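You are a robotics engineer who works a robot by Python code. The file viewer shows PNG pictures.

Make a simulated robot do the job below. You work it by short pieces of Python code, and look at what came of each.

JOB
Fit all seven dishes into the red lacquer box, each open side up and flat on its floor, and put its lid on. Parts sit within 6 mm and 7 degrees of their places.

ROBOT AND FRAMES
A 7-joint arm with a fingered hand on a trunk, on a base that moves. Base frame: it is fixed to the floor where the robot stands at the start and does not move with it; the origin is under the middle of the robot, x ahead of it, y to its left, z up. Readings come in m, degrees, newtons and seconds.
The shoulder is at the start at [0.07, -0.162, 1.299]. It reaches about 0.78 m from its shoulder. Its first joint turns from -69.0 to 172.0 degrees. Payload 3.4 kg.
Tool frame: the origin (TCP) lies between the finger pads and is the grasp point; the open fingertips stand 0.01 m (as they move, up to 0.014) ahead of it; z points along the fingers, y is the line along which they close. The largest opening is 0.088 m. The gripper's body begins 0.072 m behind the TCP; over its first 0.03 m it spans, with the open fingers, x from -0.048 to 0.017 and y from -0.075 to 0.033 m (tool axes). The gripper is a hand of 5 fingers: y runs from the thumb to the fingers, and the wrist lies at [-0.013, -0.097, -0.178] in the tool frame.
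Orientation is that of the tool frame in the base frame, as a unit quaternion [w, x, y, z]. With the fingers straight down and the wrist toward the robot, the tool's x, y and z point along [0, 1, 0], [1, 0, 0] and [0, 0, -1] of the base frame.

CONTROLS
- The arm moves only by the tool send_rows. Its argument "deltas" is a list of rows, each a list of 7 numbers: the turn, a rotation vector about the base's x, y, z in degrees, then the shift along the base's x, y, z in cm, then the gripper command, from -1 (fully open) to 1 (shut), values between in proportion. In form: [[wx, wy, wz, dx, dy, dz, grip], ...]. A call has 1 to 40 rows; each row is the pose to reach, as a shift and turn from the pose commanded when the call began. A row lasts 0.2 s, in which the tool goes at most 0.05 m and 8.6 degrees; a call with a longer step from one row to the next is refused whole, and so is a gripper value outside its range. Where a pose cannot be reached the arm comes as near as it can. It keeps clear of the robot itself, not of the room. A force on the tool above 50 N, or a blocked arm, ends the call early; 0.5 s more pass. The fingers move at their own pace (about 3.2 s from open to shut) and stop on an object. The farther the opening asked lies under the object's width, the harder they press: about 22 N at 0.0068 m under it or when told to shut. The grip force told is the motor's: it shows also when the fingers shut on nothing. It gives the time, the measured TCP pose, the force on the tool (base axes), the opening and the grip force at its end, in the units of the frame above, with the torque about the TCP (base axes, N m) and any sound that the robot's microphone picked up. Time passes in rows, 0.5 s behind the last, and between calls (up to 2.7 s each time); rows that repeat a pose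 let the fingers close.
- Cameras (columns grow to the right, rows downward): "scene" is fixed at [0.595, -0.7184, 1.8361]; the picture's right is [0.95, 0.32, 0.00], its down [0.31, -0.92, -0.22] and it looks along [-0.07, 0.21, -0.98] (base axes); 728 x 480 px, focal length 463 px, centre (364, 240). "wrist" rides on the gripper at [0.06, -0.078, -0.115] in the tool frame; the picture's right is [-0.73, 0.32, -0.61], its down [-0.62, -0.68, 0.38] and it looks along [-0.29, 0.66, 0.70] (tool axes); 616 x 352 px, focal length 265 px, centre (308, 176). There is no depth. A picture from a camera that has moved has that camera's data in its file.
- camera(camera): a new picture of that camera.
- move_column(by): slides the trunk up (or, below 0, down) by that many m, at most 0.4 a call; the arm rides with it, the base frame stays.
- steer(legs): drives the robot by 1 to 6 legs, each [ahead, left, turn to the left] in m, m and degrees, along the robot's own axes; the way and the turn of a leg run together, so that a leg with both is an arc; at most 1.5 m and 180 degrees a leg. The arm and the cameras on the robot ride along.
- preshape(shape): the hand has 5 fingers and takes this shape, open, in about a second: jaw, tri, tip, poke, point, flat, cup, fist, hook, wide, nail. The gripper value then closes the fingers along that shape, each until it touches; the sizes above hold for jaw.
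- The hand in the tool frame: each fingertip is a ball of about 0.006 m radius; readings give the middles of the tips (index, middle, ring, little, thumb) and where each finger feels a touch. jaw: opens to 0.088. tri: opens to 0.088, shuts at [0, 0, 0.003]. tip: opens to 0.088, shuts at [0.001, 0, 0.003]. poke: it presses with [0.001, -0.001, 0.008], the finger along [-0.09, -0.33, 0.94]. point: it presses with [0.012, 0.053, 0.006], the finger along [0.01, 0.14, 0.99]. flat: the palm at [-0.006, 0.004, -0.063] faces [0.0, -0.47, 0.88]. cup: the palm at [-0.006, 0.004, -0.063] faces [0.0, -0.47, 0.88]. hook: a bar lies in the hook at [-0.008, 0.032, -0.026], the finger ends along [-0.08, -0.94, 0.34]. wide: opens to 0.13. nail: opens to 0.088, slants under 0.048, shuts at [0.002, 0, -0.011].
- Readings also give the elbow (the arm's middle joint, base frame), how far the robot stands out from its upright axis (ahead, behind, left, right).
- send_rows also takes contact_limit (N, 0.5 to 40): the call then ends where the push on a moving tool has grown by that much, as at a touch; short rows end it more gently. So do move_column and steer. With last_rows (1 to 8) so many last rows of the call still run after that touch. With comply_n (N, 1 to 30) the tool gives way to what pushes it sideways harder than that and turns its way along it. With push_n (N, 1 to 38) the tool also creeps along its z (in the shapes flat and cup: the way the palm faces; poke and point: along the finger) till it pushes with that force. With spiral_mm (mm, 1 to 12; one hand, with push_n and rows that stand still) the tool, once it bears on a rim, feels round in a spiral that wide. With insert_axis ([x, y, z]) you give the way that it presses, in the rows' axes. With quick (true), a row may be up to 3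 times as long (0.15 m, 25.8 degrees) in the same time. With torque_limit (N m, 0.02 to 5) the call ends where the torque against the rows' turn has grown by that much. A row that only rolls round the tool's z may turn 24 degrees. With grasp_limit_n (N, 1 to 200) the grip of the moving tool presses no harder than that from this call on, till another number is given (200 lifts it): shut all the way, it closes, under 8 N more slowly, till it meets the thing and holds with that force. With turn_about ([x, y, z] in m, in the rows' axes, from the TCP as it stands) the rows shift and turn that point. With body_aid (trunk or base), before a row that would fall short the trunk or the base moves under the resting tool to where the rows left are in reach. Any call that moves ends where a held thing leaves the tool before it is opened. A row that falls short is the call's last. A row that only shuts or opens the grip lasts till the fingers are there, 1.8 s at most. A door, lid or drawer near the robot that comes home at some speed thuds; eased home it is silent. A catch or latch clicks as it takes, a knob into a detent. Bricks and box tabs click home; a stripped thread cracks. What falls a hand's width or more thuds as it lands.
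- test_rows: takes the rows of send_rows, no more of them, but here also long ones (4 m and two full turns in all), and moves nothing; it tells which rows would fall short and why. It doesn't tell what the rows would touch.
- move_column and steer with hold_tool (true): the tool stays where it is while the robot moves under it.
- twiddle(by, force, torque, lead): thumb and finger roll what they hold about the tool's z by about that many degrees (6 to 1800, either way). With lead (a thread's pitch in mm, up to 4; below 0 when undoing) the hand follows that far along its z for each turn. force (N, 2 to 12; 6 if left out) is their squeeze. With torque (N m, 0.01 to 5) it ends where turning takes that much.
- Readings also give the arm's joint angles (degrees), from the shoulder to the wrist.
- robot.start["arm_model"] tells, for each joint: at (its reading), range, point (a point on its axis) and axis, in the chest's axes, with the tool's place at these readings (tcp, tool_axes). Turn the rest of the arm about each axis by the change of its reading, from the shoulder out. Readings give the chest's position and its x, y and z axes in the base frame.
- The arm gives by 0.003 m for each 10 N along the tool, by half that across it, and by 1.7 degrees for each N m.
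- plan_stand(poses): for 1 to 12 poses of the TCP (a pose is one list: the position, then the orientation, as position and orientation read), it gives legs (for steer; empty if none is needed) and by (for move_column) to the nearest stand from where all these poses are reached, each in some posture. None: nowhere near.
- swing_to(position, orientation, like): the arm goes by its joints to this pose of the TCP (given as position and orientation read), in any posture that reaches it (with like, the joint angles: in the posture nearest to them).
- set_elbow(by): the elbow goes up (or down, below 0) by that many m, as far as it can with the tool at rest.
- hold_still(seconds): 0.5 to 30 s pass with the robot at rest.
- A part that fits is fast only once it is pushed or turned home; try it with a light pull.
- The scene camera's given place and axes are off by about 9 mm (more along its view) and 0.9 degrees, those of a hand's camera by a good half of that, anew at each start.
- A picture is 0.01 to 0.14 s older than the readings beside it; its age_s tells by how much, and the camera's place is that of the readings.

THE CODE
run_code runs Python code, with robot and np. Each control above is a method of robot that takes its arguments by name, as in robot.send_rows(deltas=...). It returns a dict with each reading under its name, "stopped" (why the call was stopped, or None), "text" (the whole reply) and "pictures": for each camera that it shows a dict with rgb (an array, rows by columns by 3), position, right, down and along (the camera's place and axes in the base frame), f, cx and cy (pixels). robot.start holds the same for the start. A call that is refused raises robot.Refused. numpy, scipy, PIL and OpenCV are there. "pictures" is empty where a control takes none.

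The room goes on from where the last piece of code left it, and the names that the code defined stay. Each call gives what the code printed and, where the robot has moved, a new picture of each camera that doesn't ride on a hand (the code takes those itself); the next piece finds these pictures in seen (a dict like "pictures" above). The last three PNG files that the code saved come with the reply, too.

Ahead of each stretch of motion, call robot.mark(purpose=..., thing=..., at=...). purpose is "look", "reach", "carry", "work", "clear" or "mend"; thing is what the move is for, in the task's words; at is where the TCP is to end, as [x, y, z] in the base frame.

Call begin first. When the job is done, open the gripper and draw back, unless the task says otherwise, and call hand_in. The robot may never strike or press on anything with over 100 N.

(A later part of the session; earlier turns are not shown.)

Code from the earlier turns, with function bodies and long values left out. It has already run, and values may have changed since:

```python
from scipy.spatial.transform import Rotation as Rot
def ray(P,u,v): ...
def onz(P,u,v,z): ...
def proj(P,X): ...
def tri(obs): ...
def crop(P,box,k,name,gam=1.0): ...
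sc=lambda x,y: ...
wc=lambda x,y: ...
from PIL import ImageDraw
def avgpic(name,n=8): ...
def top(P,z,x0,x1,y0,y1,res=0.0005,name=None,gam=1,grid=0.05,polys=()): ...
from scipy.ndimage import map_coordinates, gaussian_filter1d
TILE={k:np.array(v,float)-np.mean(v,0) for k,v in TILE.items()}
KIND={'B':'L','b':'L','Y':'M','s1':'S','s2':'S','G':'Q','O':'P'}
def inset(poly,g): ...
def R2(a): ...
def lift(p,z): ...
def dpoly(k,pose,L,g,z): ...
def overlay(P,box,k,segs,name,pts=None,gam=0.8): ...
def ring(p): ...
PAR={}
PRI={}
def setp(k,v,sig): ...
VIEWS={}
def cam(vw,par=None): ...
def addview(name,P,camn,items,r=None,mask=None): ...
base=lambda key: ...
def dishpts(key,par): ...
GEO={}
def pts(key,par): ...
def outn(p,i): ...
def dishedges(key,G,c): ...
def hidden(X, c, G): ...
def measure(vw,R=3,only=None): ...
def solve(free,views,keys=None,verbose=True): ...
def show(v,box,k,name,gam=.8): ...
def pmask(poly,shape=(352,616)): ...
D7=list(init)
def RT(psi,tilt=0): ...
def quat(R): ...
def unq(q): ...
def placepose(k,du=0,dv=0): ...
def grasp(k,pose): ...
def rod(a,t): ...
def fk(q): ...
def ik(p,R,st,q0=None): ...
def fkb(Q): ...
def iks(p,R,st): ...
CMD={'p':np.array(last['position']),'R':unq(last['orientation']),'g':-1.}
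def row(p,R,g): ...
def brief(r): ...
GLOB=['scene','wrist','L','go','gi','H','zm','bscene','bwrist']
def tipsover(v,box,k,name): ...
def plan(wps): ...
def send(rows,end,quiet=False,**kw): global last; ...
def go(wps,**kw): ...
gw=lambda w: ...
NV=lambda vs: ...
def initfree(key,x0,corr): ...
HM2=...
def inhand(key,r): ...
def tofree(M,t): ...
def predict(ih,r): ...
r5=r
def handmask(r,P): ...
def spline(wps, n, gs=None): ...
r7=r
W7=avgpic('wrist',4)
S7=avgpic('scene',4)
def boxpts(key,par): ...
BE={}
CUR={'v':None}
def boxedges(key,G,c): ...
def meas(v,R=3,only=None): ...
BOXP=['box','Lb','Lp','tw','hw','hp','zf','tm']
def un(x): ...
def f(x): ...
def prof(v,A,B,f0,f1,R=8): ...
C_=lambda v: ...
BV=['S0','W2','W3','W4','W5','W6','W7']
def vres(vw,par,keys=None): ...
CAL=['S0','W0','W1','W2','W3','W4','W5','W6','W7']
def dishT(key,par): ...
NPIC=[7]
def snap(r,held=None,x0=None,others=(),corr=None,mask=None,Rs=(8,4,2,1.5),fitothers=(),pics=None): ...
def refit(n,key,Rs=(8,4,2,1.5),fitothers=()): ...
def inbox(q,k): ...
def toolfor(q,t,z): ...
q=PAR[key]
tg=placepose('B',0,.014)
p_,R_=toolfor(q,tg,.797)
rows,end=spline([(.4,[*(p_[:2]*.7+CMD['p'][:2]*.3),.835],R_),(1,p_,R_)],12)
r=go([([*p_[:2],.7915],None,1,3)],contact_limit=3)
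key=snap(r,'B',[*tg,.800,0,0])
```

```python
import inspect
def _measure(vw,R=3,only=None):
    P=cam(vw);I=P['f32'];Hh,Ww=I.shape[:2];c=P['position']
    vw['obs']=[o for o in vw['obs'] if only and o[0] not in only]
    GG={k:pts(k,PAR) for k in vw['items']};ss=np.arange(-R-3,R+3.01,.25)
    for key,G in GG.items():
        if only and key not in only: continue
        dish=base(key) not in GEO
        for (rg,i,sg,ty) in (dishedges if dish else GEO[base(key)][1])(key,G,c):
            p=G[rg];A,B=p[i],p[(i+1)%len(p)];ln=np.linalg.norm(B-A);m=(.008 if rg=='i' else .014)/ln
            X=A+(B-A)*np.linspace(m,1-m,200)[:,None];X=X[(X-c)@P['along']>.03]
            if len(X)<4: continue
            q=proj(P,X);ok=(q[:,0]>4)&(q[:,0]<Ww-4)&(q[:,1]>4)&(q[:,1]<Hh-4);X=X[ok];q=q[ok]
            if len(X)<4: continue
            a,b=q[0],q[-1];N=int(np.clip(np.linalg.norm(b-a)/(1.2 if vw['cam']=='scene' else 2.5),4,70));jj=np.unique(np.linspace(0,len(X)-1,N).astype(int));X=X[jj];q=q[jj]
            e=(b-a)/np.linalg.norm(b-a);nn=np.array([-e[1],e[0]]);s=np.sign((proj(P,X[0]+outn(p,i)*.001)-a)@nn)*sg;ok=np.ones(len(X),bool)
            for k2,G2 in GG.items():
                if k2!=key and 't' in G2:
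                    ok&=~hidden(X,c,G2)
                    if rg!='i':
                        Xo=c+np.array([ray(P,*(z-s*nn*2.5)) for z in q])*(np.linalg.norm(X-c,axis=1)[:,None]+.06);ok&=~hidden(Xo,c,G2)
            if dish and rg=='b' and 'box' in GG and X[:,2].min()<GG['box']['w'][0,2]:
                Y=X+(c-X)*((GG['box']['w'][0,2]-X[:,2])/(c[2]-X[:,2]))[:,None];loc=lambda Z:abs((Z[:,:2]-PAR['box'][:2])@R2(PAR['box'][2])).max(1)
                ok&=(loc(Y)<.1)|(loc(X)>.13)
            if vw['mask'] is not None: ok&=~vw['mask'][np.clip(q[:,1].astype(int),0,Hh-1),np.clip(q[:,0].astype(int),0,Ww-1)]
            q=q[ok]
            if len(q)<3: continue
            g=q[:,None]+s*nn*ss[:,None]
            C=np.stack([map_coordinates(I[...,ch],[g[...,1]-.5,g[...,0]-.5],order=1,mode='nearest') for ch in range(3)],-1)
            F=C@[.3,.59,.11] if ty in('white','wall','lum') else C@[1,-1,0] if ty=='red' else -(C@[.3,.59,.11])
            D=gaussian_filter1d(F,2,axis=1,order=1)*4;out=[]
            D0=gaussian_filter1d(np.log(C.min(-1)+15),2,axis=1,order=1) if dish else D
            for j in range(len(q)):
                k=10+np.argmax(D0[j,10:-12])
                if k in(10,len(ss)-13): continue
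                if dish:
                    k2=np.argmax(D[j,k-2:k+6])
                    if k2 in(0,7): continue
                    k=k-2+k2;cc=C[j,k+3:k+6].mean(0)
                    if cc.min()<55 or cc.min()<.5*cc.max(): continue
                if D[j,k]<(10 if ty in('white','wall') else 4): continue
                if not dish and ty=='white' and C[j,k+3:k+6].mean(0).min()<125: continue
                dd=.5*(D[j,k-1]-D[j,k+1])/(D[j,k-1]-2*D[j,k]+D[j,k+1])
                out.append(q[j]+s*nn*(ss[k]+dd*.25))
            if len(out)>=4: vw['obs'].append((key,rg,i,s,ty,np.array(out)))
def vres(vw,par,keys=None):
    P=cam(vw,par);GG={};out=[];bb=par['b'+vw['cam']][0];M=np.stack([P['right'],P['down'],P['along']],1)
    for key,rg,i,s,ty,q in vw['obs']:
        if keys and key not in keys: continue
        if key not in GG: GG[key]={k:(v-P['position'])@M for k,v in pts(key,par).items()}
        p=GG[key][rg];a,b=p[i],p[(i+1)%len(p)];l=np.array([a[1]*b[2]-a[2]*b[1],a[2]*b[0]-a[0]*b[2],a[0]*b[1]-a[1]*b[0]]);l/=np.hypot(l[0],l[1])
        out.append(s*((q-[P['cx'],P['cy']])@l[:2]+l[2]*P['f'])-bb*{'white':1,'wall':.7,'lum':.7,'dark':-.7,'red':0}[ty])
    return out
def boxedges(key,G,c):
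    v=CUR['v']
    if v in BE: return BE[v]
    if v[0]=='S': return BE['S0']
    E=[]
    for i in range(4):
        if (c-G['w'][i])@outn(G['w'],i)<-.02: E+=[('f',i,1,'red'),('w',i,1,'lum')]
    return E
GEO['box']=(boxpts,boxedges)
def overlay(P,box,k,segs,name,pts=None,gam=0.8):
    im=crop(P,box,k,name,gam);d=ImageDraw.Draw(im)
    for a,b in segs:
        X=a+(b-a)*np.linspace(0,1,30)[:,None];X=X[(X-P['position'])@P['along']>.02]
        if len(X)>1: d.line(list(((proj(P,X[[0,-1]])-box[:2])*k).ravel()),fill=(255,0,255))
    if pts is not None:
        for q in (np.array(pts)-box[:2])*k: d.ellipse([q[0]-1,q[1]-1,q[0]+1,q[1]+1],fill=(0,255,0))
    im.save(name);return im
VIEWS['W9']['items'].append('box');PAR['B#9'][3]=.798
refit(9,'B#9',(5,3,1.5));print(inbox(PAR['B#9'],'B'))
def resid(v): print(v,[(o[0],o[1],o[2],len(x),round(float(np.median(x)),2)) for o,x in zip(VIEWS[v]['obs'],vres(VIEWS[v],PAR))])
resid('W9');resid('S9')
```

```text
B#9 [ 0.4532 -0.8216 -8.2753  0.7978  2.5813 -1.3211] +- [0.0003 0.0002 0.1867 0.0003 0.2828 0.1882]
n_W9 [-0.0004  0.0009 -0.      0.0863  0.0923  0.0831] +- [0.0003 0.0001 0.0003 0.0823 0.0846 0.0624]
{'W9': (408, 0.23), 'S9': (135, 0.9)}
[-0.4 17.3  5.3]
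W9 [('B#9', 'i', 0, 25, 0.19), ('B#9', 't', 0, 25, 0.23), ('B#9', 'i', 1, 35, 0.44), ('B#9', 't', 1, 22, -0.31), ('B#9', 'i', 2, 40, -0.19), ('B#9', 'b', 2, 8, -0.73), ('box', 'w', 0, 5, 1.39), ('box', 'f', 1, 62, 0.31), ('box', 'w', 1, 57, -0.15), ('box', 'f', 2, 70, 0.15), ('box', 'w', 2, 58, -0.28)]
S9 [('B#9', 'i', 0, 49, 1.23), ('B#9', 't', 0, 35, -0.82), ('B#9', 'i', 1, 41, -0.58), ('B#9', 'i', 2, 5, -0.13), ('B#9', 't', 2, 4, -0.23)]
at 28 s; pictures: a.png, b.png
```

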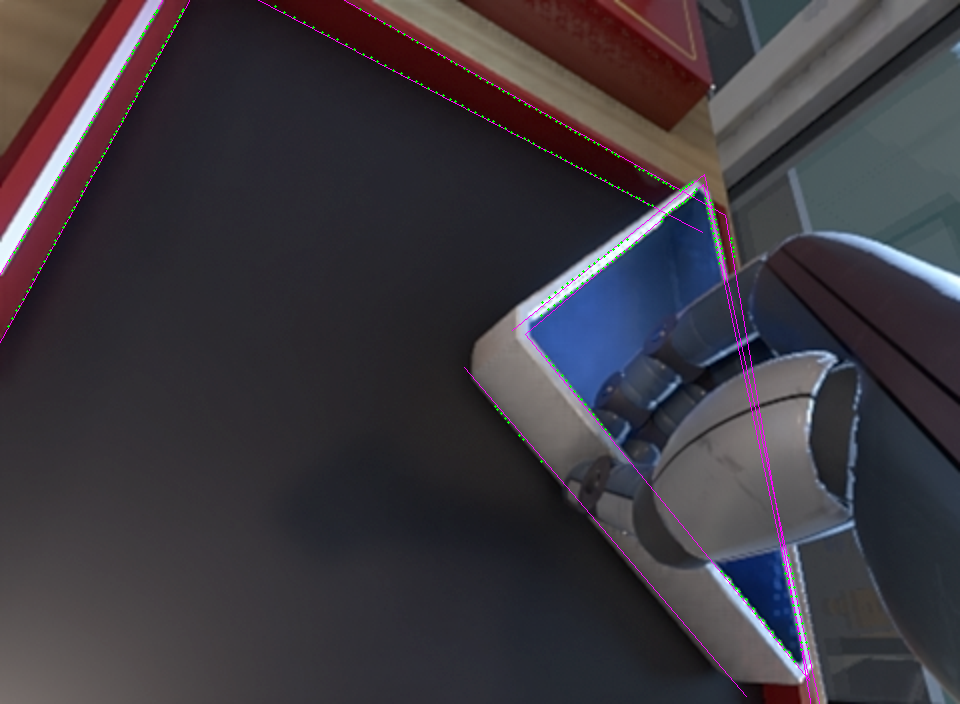

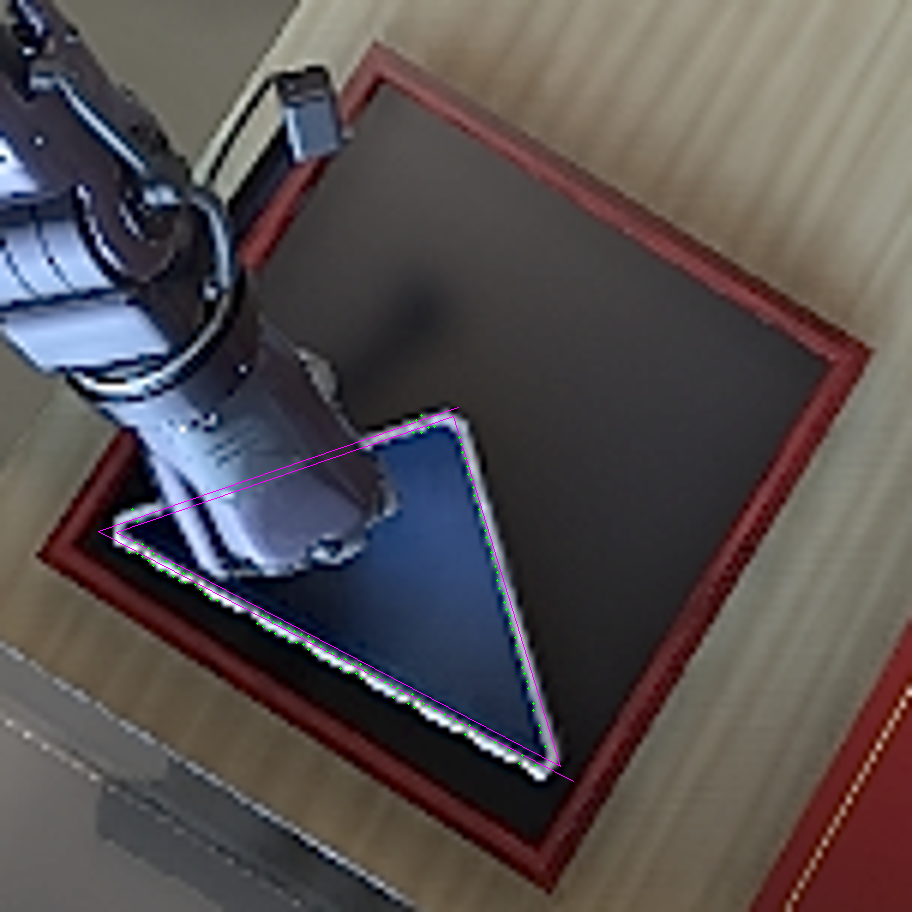

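```python
SKIP={}
def meas(v,R=3,only=None):
    CUR['v']=v;_measure(VIEWS[v],R,only);VIEWS[v]['obs']=[o for o in VIEWS[v]['obs'] if (base(o[0]),o[1],o[2]) not in SKIP.get(v,[])]
SKIP['W9']=[('B','i',1)];PAR['B#9']=np.array([.4541,-.8242,-9.7,.8015,1.5,1.5])
refit(9,'B#9',(4,3,1.5));print(inbox(PAR['B#9'],'B'));resid('W9');resid('S9');print(pts('B#9',PAR)['i'])
```

```text
B#9 [ 0.4527 -0.8221 -9.8534  0.8009 -1.6698  5.2309] +- [0.0003 0.0003 0.1796 0.0004 0.2902 0.263 ]
n_W9 [-0.0014  0.0011  0.0005  0.0284  0.0429  0.0287] +- [0.0003 0.0001 0.0002 0.0829 0.0845 0.061 ]
{'W9': (311, 0.17), 'S9': (214, 0.36)}
[-0.7 16.7  3.7]
W9 [('B#9', 'i', 0, 11, 0.05), ('B#9', 't', 0, 11, 0.48), ('B#9', 't', 1, 36, -0.32), ('B#9', 'i', 2, 7, 0.01), ('box', 'f', 1, 62, 0.24), ('box', 'w', 1, 56, -0.08), ('box', 'f', 2, 70, 0.1), ('box', 'w', 2, 57, -0.25)]
S9 [('B#9', 'i', 0, 56, 0.5), ('B#9', 't', 0, 60, -0.42), ('B#9', 'i', 1, 44, -0.15), ('B#9', 'b', 1, 42, 0.44), ('B#9', 'i', 2, 6, 0.13), ('B#9', 't', 2, 5, -0.45)]
[[ 0.35832859 -0.83559061  0.80996883]
 [ 0.53707445 -0.86698505  0.79451757]
 [ 0.4631019  -0.76162076  0.79821164]]
at 28 s; pictures: a.png, b.png
```

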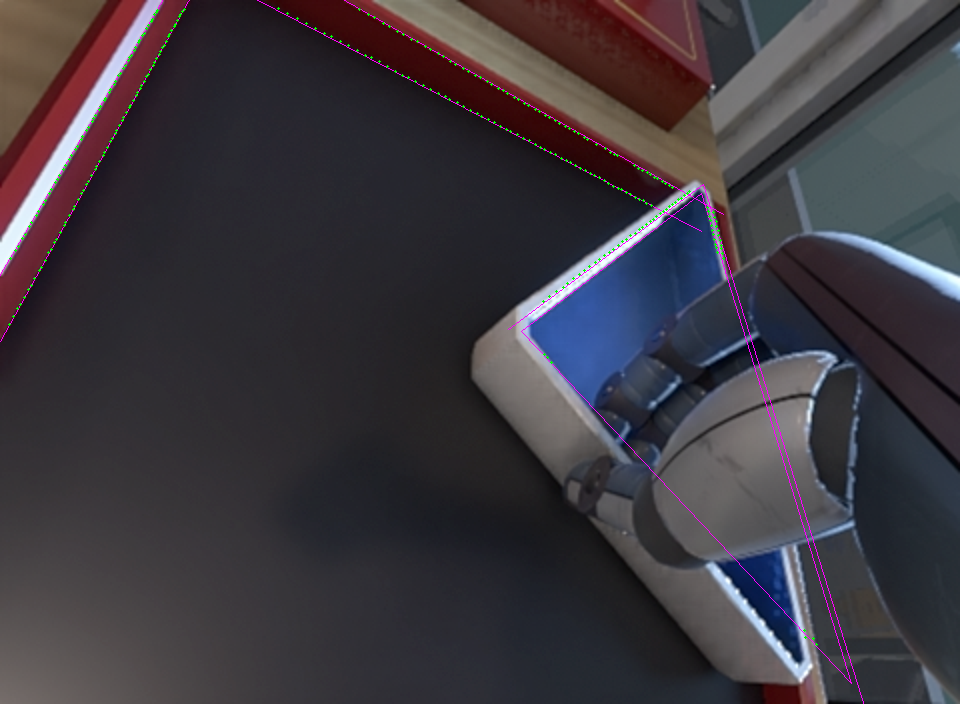

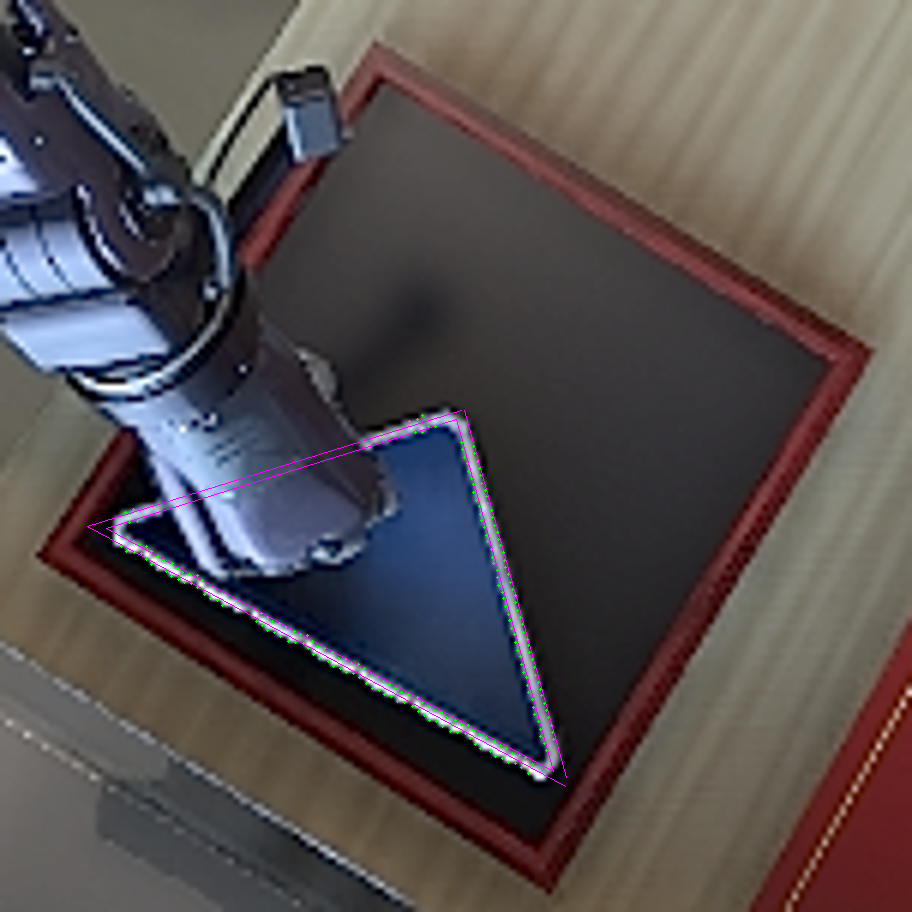

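```python
SKIP['W9']=[('B','i',1),('B','t',1)];PAR['n_W9'][:]=0
setp('B#9',[.4535,-.8232,-9.7,.7985,0,0],[.05,.05,30,.01,1.5,1.5])
refit(9,'B#9',(6,3,1.5));print(inbox(PAR['B#9'],'B'));resid('W9');resid('S9');print(pts('B#9',PAR)['i'])
G=pts('B#9',PAR);overlay(C_('W9'),(225,80,385,240),7,ring(G['i'])+ring(G['t'])+ring(G['b']),'c.png')
```

```text
B#9 [ 0.4499 -0.8235 -9.9435  0.797   2.4719  1.1241] +- [0.0003 0.0002 0.2134 0.0004 0.3013 0.2438]
n_W9 [ 0.      0.001  -0.0004  0.0235  0.1028  0.0748] +- [0.0003 0.0001 0.0003 0.0824 0.0843 0.0627]
{'W9': (336, 0.21), 'S9': (215, 0.24)}
[-3.2 14.7  3.6]
W9 [('B#9', 'i', 0, 14, 0.06), ('B#9', 't', 0, 23, 0.2), ('B#9', 'i', 2, 39, -0.07), ('B#9', 'b', 2, 6, -0.03), ('box', 'w', 0, 5, 1.07), ('box', 'f', 1, 61, 0.25), ('box', 'w', 1, 60, -0.23), ('box', 'f', 2, 70, 0.2), ('box', 'w', 2, 57, -0.2)]
S9 [('B#9', 'i', 0, 56, 0.0), ('B#9', 't', 0, 62, -0.0), ('B#9', 'i', 1, 44, 1.22), ('B#9', 'b', 1, 42, 0.28), ('B#9', 'i', 2, 6, -0.14), ('B#9', 't', 2, 4, -0.25)]
[[ 0.35507307 -0.83697886  0.79827904]
 [ 0.53442775 -0.86832486  0.79340438]
 [ 0.46051092 -0.76302742  0.79940178]]
at 28 s; pictures: a.png, b.png, c.png
```

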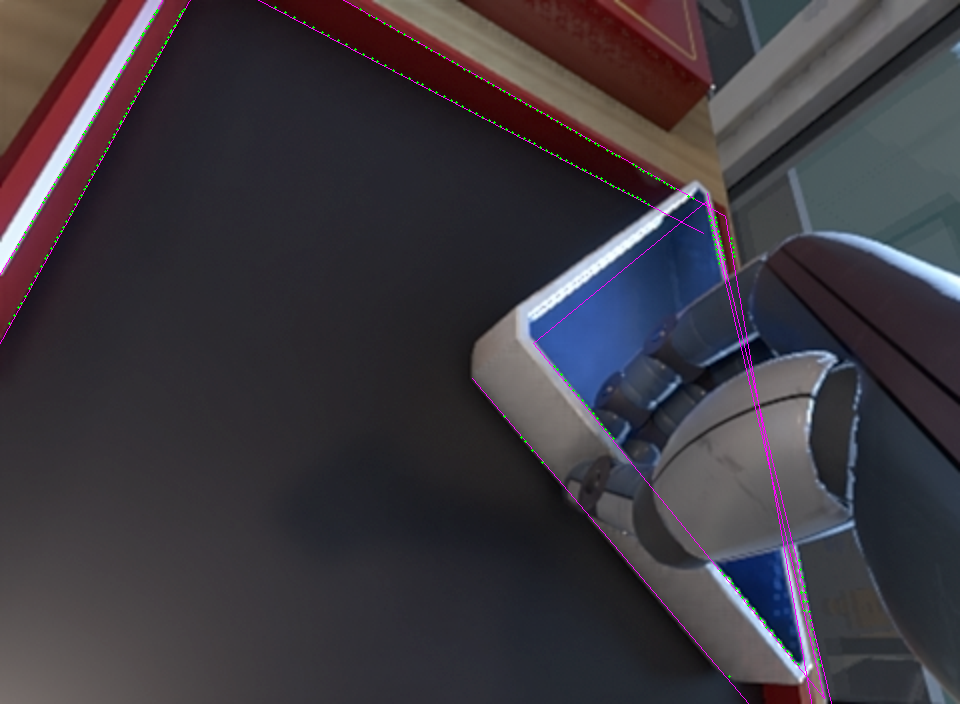

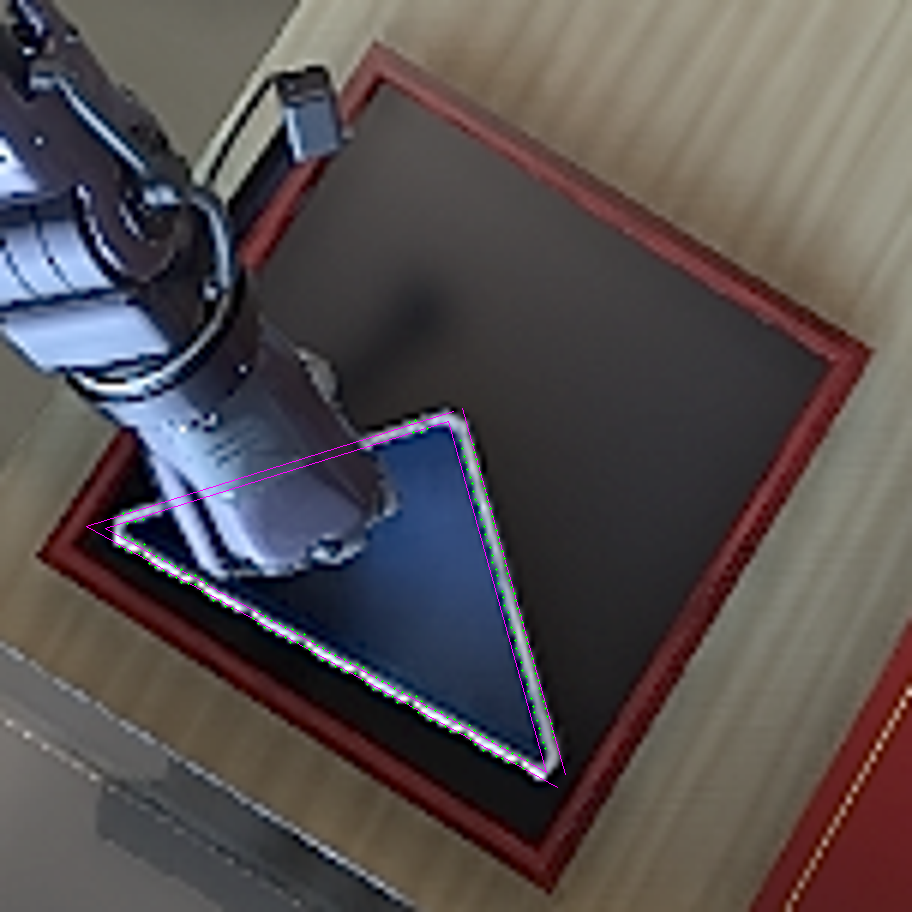

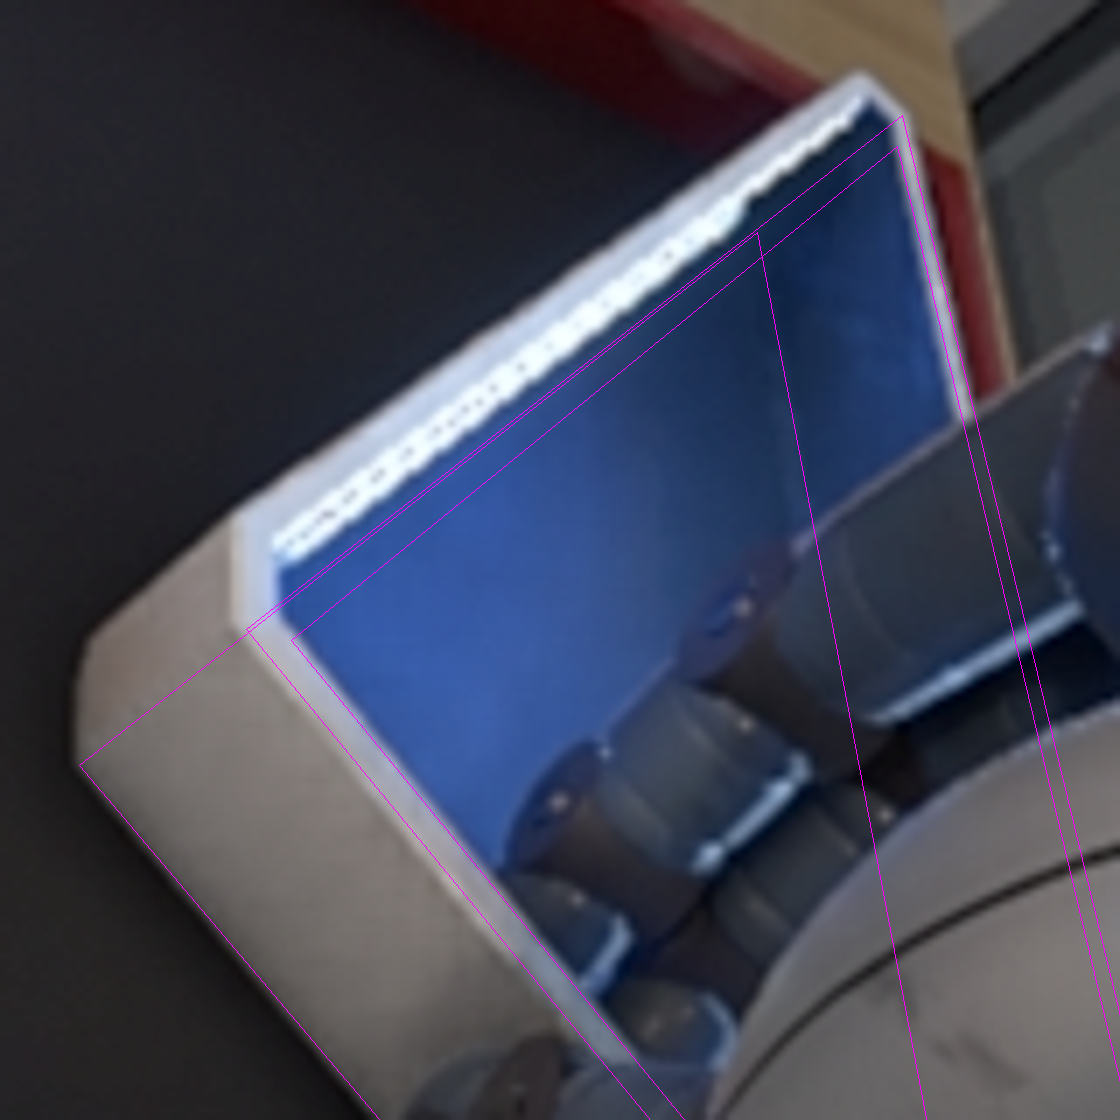

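```python
setp('gb',.002,.003)
def dishpts(key,par):
    M,t=dishT(key,par);T=TILE[KIND[base(key)]];d=DIN[KIND[base(key)]];T=T*par['L'][0]/4;f=lambda g,z:(T+d*g)@M[:,:2].T+(t+M[:,2]*z)
    return {'i':f(par['gi'][0],0),'t':f(par['go'][0],0),'b':f(par['go'][0]+par['gb'][0],-par['H'][0])}
DIN={k:inset(T,1)-T for k,T in TILE.items()}
def dishedges(key,G,c):
    E=[];n=len(G['i'])
    for i in range(n):
        E.append(('i',i,+1,'white'))
        nn=np.cross(G['t'][(i+1)%n]-G['t'][i],G['t'][i]-G['b'][i]);d=c-G['t'][i];vis=d@nn/np.linalg.norm(nn)/np.linalg.norm(d)
        if vis<0: E.append(('t',i,-1,'white'))
        elif vis>.08: E.append(('b',i,-1,'wall'))
    return E
GLOB=['scene','wrist','L','go','gi','gb','H','zm','bscene','bwrist']
PAR['H']+=.002;PAR['zm']-=.002
for it in range(2):
    for v in CAL: meas(v,1.5 if v[0]=='S' else 2.5)
    solve(D7+GLOB+BOXP+NV(CAL),CAL,D7+['box'],verbose=it==1)
for v in ['S0','W1','W2','W3']: print(v,[(o[0],o[2],round(float(np.median(x)),2)) for o,x in zip(VIEWS[v]['obs'],vres(VIEWS[v],PAR)) if o[1]=='b'])
```

```text
B [  0.5276  -0.4553 -12.4798] +- [0.0006 0.0006 0.1172]
b [  0.5911  -0.2758 169.0443] +- [0.0008 0.0007 0.1401]
Y [  0.5606  -0.1678 168.6624] +- [0.0009 0.0008 0.2387]
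s1 [   0.6606   -0.4727 -106.7507] +- [0.0006 0.0007 0.1873]
s2 [   0.7169   -0.2821 -109.573 ] +- [0.0009 0.0009 0.4539]
G [  0.7412  -0.1488 -11.5149] +- [0.0011 0.001  0.5755]
O [  0.5976  -0.0624 -14.4034] +- [0.0011 0.0011 0.2702]
scene [ 0.0048 -0.0052  0.0009 -0.6545  0.4728  0.6654] +- [0.0032 0.0028 0.0039 0.1382 0.174  0.0927]
wrist [ 0.0023 -0.0007  0.0059  0.4499 -0.123  -0.239 ] +- [0.0024 0.0016 0.0028 0.0855 0.0854 0.0768]
L [0.2015] +- [0.0006]
go [0.0011] +- [0.0001]
gi [0.004] +- [0.0001]
gb [0.0015] +- [0.0001]
H [0.0284] +- [0.0003]
zm [0.7695] +- [0.0039]
bscene [-0.2074] +- [0.0308]
bwrist [-0.4538] +- [0.0378]
box [  0.4655  -0.7724 -13.5233] +- [0.0006 0.0006 0.1227]
Lb [0.2058] +- [0.0005]
Lp [0.227] +- [0.0006]
tw [0.0019] +- [0.0001]
hw [0.0152] +- [0.0003]
hp [0.0088] +- [0.0015]
zf [0.7678] +- [0.004]
tm [0.0084] +- [0.0007]
n_W0 [-0.0001 -0.0001  0.0001 -0.0561  0.051  -0.0602] +- [0.0004 0.0004 0.0003 0.0713 0.0653 0.0648]
n_W1 [ 0.0001  0.0002 -0.0001 -0.0202  0.0141 -0.04  ] +- [0.0003 0.0004 0.0003 0.0684 0.0676 0.0585]
n_W2 [ 0.0003 -0.0003 -0.0001  0.02   -0.0853 -0.0235] +- [0.0003 0.0003 0.0003 0.0824 0.0723 0.0569]
n_W3 [-0.0005 -0.      0.0006 -0.0115  0.0219  0.0084] +- [0.0003 0.0002 0.0003 0.0735 0.0709 0.0588]
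n_W4 [ 0.0002  0.0007 -0.0005  0.0805  0.0886  0.1105] +- [0.0003 0.0003 0.0003 0.0945 0.0858 0.0873]
n_W5 [ 0.0002 -0.0004  0.0007 -0.1531 -0.1163  0.012 ] +- [0.0003 0.0003 0.0003 0.0855 0.0848 0.081 ]
n_W6 [-0.0002  0.0003 -0.0006  0.063   0.0361  0.0077] +- [0.0004 0.0003 0.0004 0.0867 0.0851 0.0758]
n_W7 [ 0.     -0.0005  0.     -0.0108 -0.0348  0.0152] +- [0.0004 0.0003 0.0004 0.0902 0.0906 0.0743]
{'S0': (1602, 0.12), 'W0': (372, 0.1), 'W1': (539, 0.1), 'W2': (423, 0.13), 'W3': (295, 0.13), 'W4': (113, 0.1), 'W5': (125, 0.18), 'W6': (307, 0.11), 'W7': (385, 0.14)}
S0 [('B', 0, -0.03), ('b', 1, 0.86), ('b', 2, 0.08), ('Y', 1, 0.0), ('Y', 2, 0.15), ('s1', 1, 0.49), ('s2', 1, -0.03), ('G', 0, 0.06), ('O', 0, -0.04), ('O', 3, 0.07)]
W1 [('B', 2, 0.11), ('b', 1, -0.02), ('Y', 1, -0.01)]
W2 [('B', 2, 0.06), ('b', 1, -0.21)]
W3 [('b', 1, -0.03)]
at 28 s; pictures: none, as the robot has not moved
```

```python
setp('ft',.003,.003)
SKIP['W9']=[('B','i',1)];PAR['n_W9'][:]=0
setp('B#9',[.4545,-.8215,-9.7,.7985,1,1],[.05,.05,30,.01,3,3])
refit(9,'B#9',(6,3,1.5));print(inbox(PAR['B#9'],'B'));resid('W9');resid('S9');print(pts('B#9',PAR)['i'])
```

```text
B#9 [  0.4516  -0.8221 -10.2168   0.7977   1.5961   1.1415] +- [0.0003 0.0002 0.1944 0.0004 0.262  0.2159]
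n_W9 [-0.0004  0.0009  0.      0.0029  0.1179  0.065 ] +- [0.0003 0.0001 0.0002 0.0836 0.085  0.0629]
{'W9': (330, 0.22), 'S9': (210, 0.34)}
[-1.8 15.7  3.3]
W9 [('B#9', 'i', 0, 13, 0.06), ('B#9', 't', 0, 21, 0.11), ('B#9', 't', 1, 5, -0.11), ('B#9', 'i', 2, 41, 0.0), ('box', 'f', 1, 62, 0.43), ('box', 'w', 1, 60, -0.16), ('box', 'f', 2, 70, 0.2), ('box', 'w', 2, 57, -0.27)]
S9 [('B#9', 'i', 0, 56, 0.27), ('B#9', 't', 0, 60, -0.15), ('B#9', 'i', 1, 44, 0.56), ('B#9', 'b', 1, 40, 0.36), ('B#9', 'i', 2, 5, -0.08), ('B#9', 't', 2, 4, -0.22)]
[[ 0.35681947 -0.83501986  0.79918998]
 [ 0.53597743 -0.86725533  0.79472094]
 [ 0.46256897 -0.76156664  0.79912934]]
at 28 s; pictures: a.png, b.png
```

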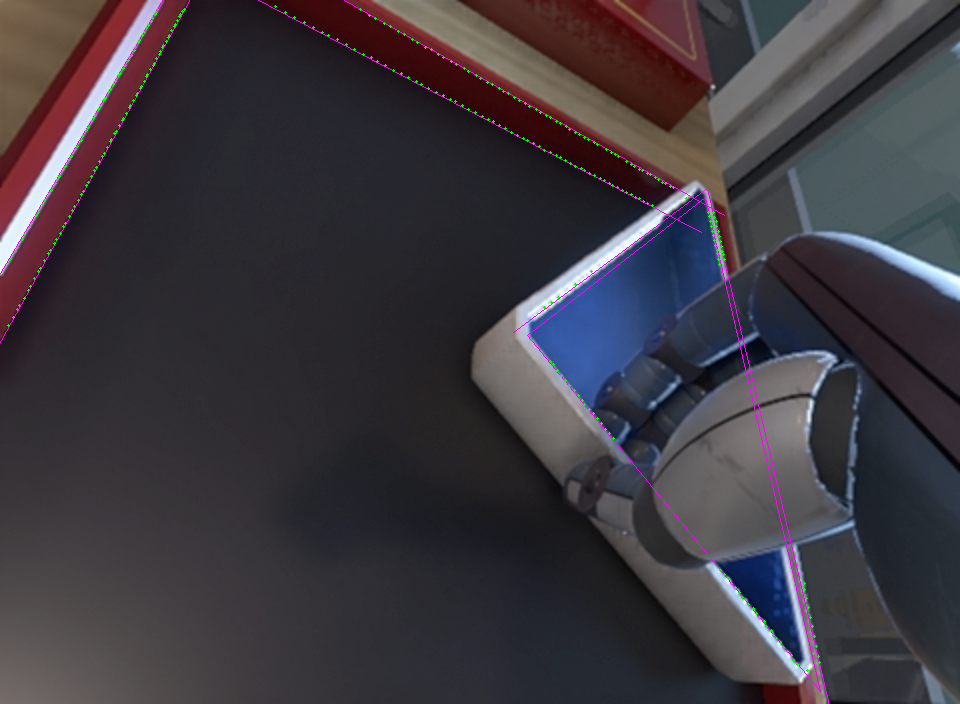

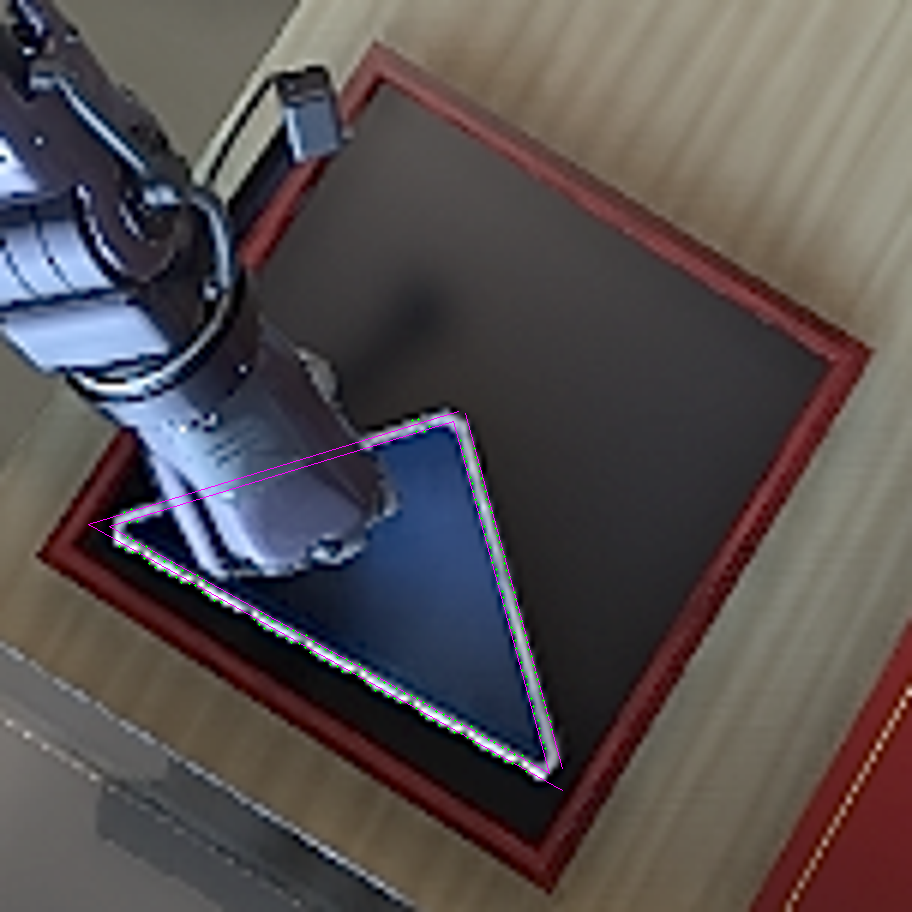

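```python
PAR['n_W9'][:]=0
setp('B#9',[.4545,-.8215,-9.7,.7985,1,1],[.05,.05,30,.01,3,3])
meas('W9',8);meas('S9',2);resid('W9');resid('S9')
G=pts('B#9',PAR);overlay(C_('W9'),(225,80,425,352),4,ring(G['i'])+ring(G['t'])+ring(G['b']),'c.png',np.concatenate([o[-1] for o in VIEWS['W9']['obs']]))
prof('W9',*ring(G['t'])[1],.4,.8,9);prof('W9',*ring(G['b'])[2],.1,.2,9)
```

```text
W9 [('B#9', 'i', 0, 25, 0.35), ('B#9', 't', 0, 25, -0.34), ('B#9', 't', 1, 38, -2.54), ('B#9', 'i', 2, 42, 1.68), ('B#9', 'b', 2, 6, -0.99), ('box', 'f', 1, 62, 1.25), ('box', 'w', 1, 63, 6.26), ('box', 'f', 2, 69, -2.19), ('box', 'w', 2, 55, -2.96)]
S9 [('B#9', 'i', 0, 54, 0.73), ('B#9', 't', 0, 59, -0.59), ('B#9', 'i', 1, 44, -0.69), ('B#9', 'i', 2, 5, 0.64), ('B#9', 't', 2, 4, -0.95)]
[[ 27  28  28  29  34  53  91 140 186 216 227 228 229 231 228 214 196 182 177 178 180 178 168 147 118  83  51  30  21  18  19  19  18  18  18  18  18]
 [ 51  52  52  52  55  73 109 157 201 231 241 242 243 245 243 230 212 199 195 195 196 192 179 155 123  87  54  33  24  22  23  23  22  22  21  21  20]]
[[94 93 92 91 90 89 88 87 86 85 84 83 81 79 76 73 70 68 64 58 48 34 21 13 11 12 13 13 14 15 15 16 17 18 18 19 19]
 [89 88 87 86 85 84 83 82 81 80 79 78 76 74 72 69 66 64 61 55 45 32 19 12 10 10 11 12 13 13 14 15 16 16 17 17 18]]
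at 28 s; pictures: c.png
```

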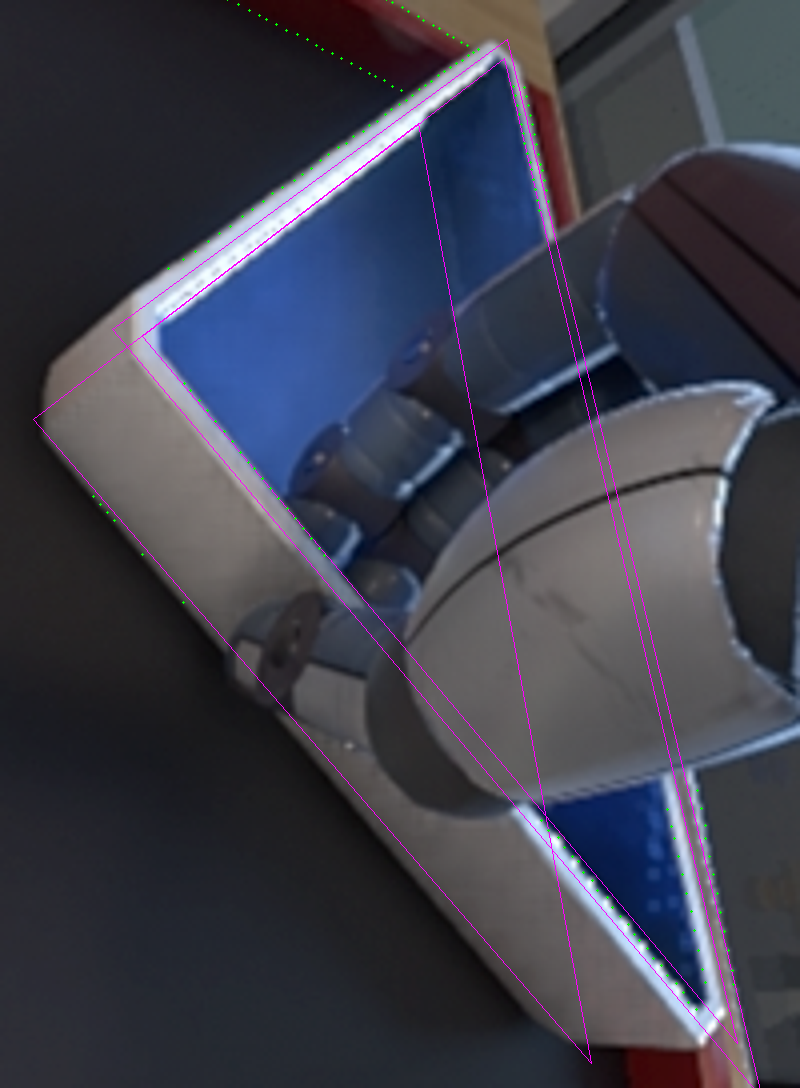

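```python
setp('B@s',[.4545,-.8215,-9.7],[.05,.05,30]);VIEWS['S9']['items']=['B@s','box']
for R_ in(2,1.5): meas('S9',R_);solve(['B@s'],['S9'],verbose=R_==1.5)
resid('S9');print(inbox(PAR['B@s'],'B'))
SKIP['W9']=[('B','i',1),('B','t',0),('box','w',0)]
meas('W9',4,['box']);solve(['n_W9'],['W9'],['box'])
for R_ in(8,6,3,1.5): meas('W9',R_,['B#9']);solve(['B#9'],['W9'],['B#9'],verbose=R_==1.5)
resid('W9');print(inbox(PAR['B#9'],'B'),pts('B#9',PAR)['i'])
G=pts('B#9',PAR);overlay(C_('W9'),(225,80,425,352),4,ring(G['i'])+ring(G['t'])+ring(G['b']),'c.png',np.concatenate([o[-1] for o in VIEWS['W9']['obs']]))
```

```text
B@s [ 0.4523 -0.8218 -9.6996] +- [0.0004 0.0002 0.2315]
{'S9': (529, 0.2)}
S9 [('B@s', 'i', 0, 54, 0.31), ('B@s', 't', 0, 60, -0.2), ('B@s', 'i', 1, 44, 0.29), ('B@s', 'i', 2, 5, 0.09), ('B@s', 't', 2, 5, -0.4), ('box', 'p', 0, 70, -0.04), ('box', 'p', 1, 70, 0.06), ('box', 'p', 2, 70, 0.4), ('box', 'p', 3, 9, 0.31), ('box', 'w', 0, 67, 0.1), ('box', 'w', 3, 6, 0.24), ('box', 'w', 1, 68, -0.16)]
[-1.3 16.1  3.8]
n_W9 [-0.0003  0.001  -0.0002  0.0079  0.0974  0.0276] +- [0.0003 0.0001 0.0003 0.0863 0.0861 0.0658]
{'W9': (240, 0.25)}
B#9 [ 0.4543 -0.818  -9.6384  0.7999  1.9955 -0.2255] +- [0.0002 0.0003 0.1919 0.0003 0.2769 0.1976]
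{'W9': (108, 0.14)}
W9 [('box', 'f', 1, 62, 0.37), ('box', 'w', 1, 53, -0.19), ('box', 'f', 2, 69, 0.21), ('box', 'w', 2, 55, -0.26), ('B#9', 'i', 0, 25, 0.02), ('B#9', 't', 1, 38, 0.04), ('B#9', 'i', 2, 35, -0.17), ('B#9', 'b', 2, 9, -0.19)]
[-0.2 20.3  3.9] [[ 0.35958521 -0.83186214  0.79905522]
 [ 0.53910529 -0.86234304  0.79869998]
 [ 0.46458252 -0.75739838  0.8020631 ]]
at 28 s; pictures: c.png
```

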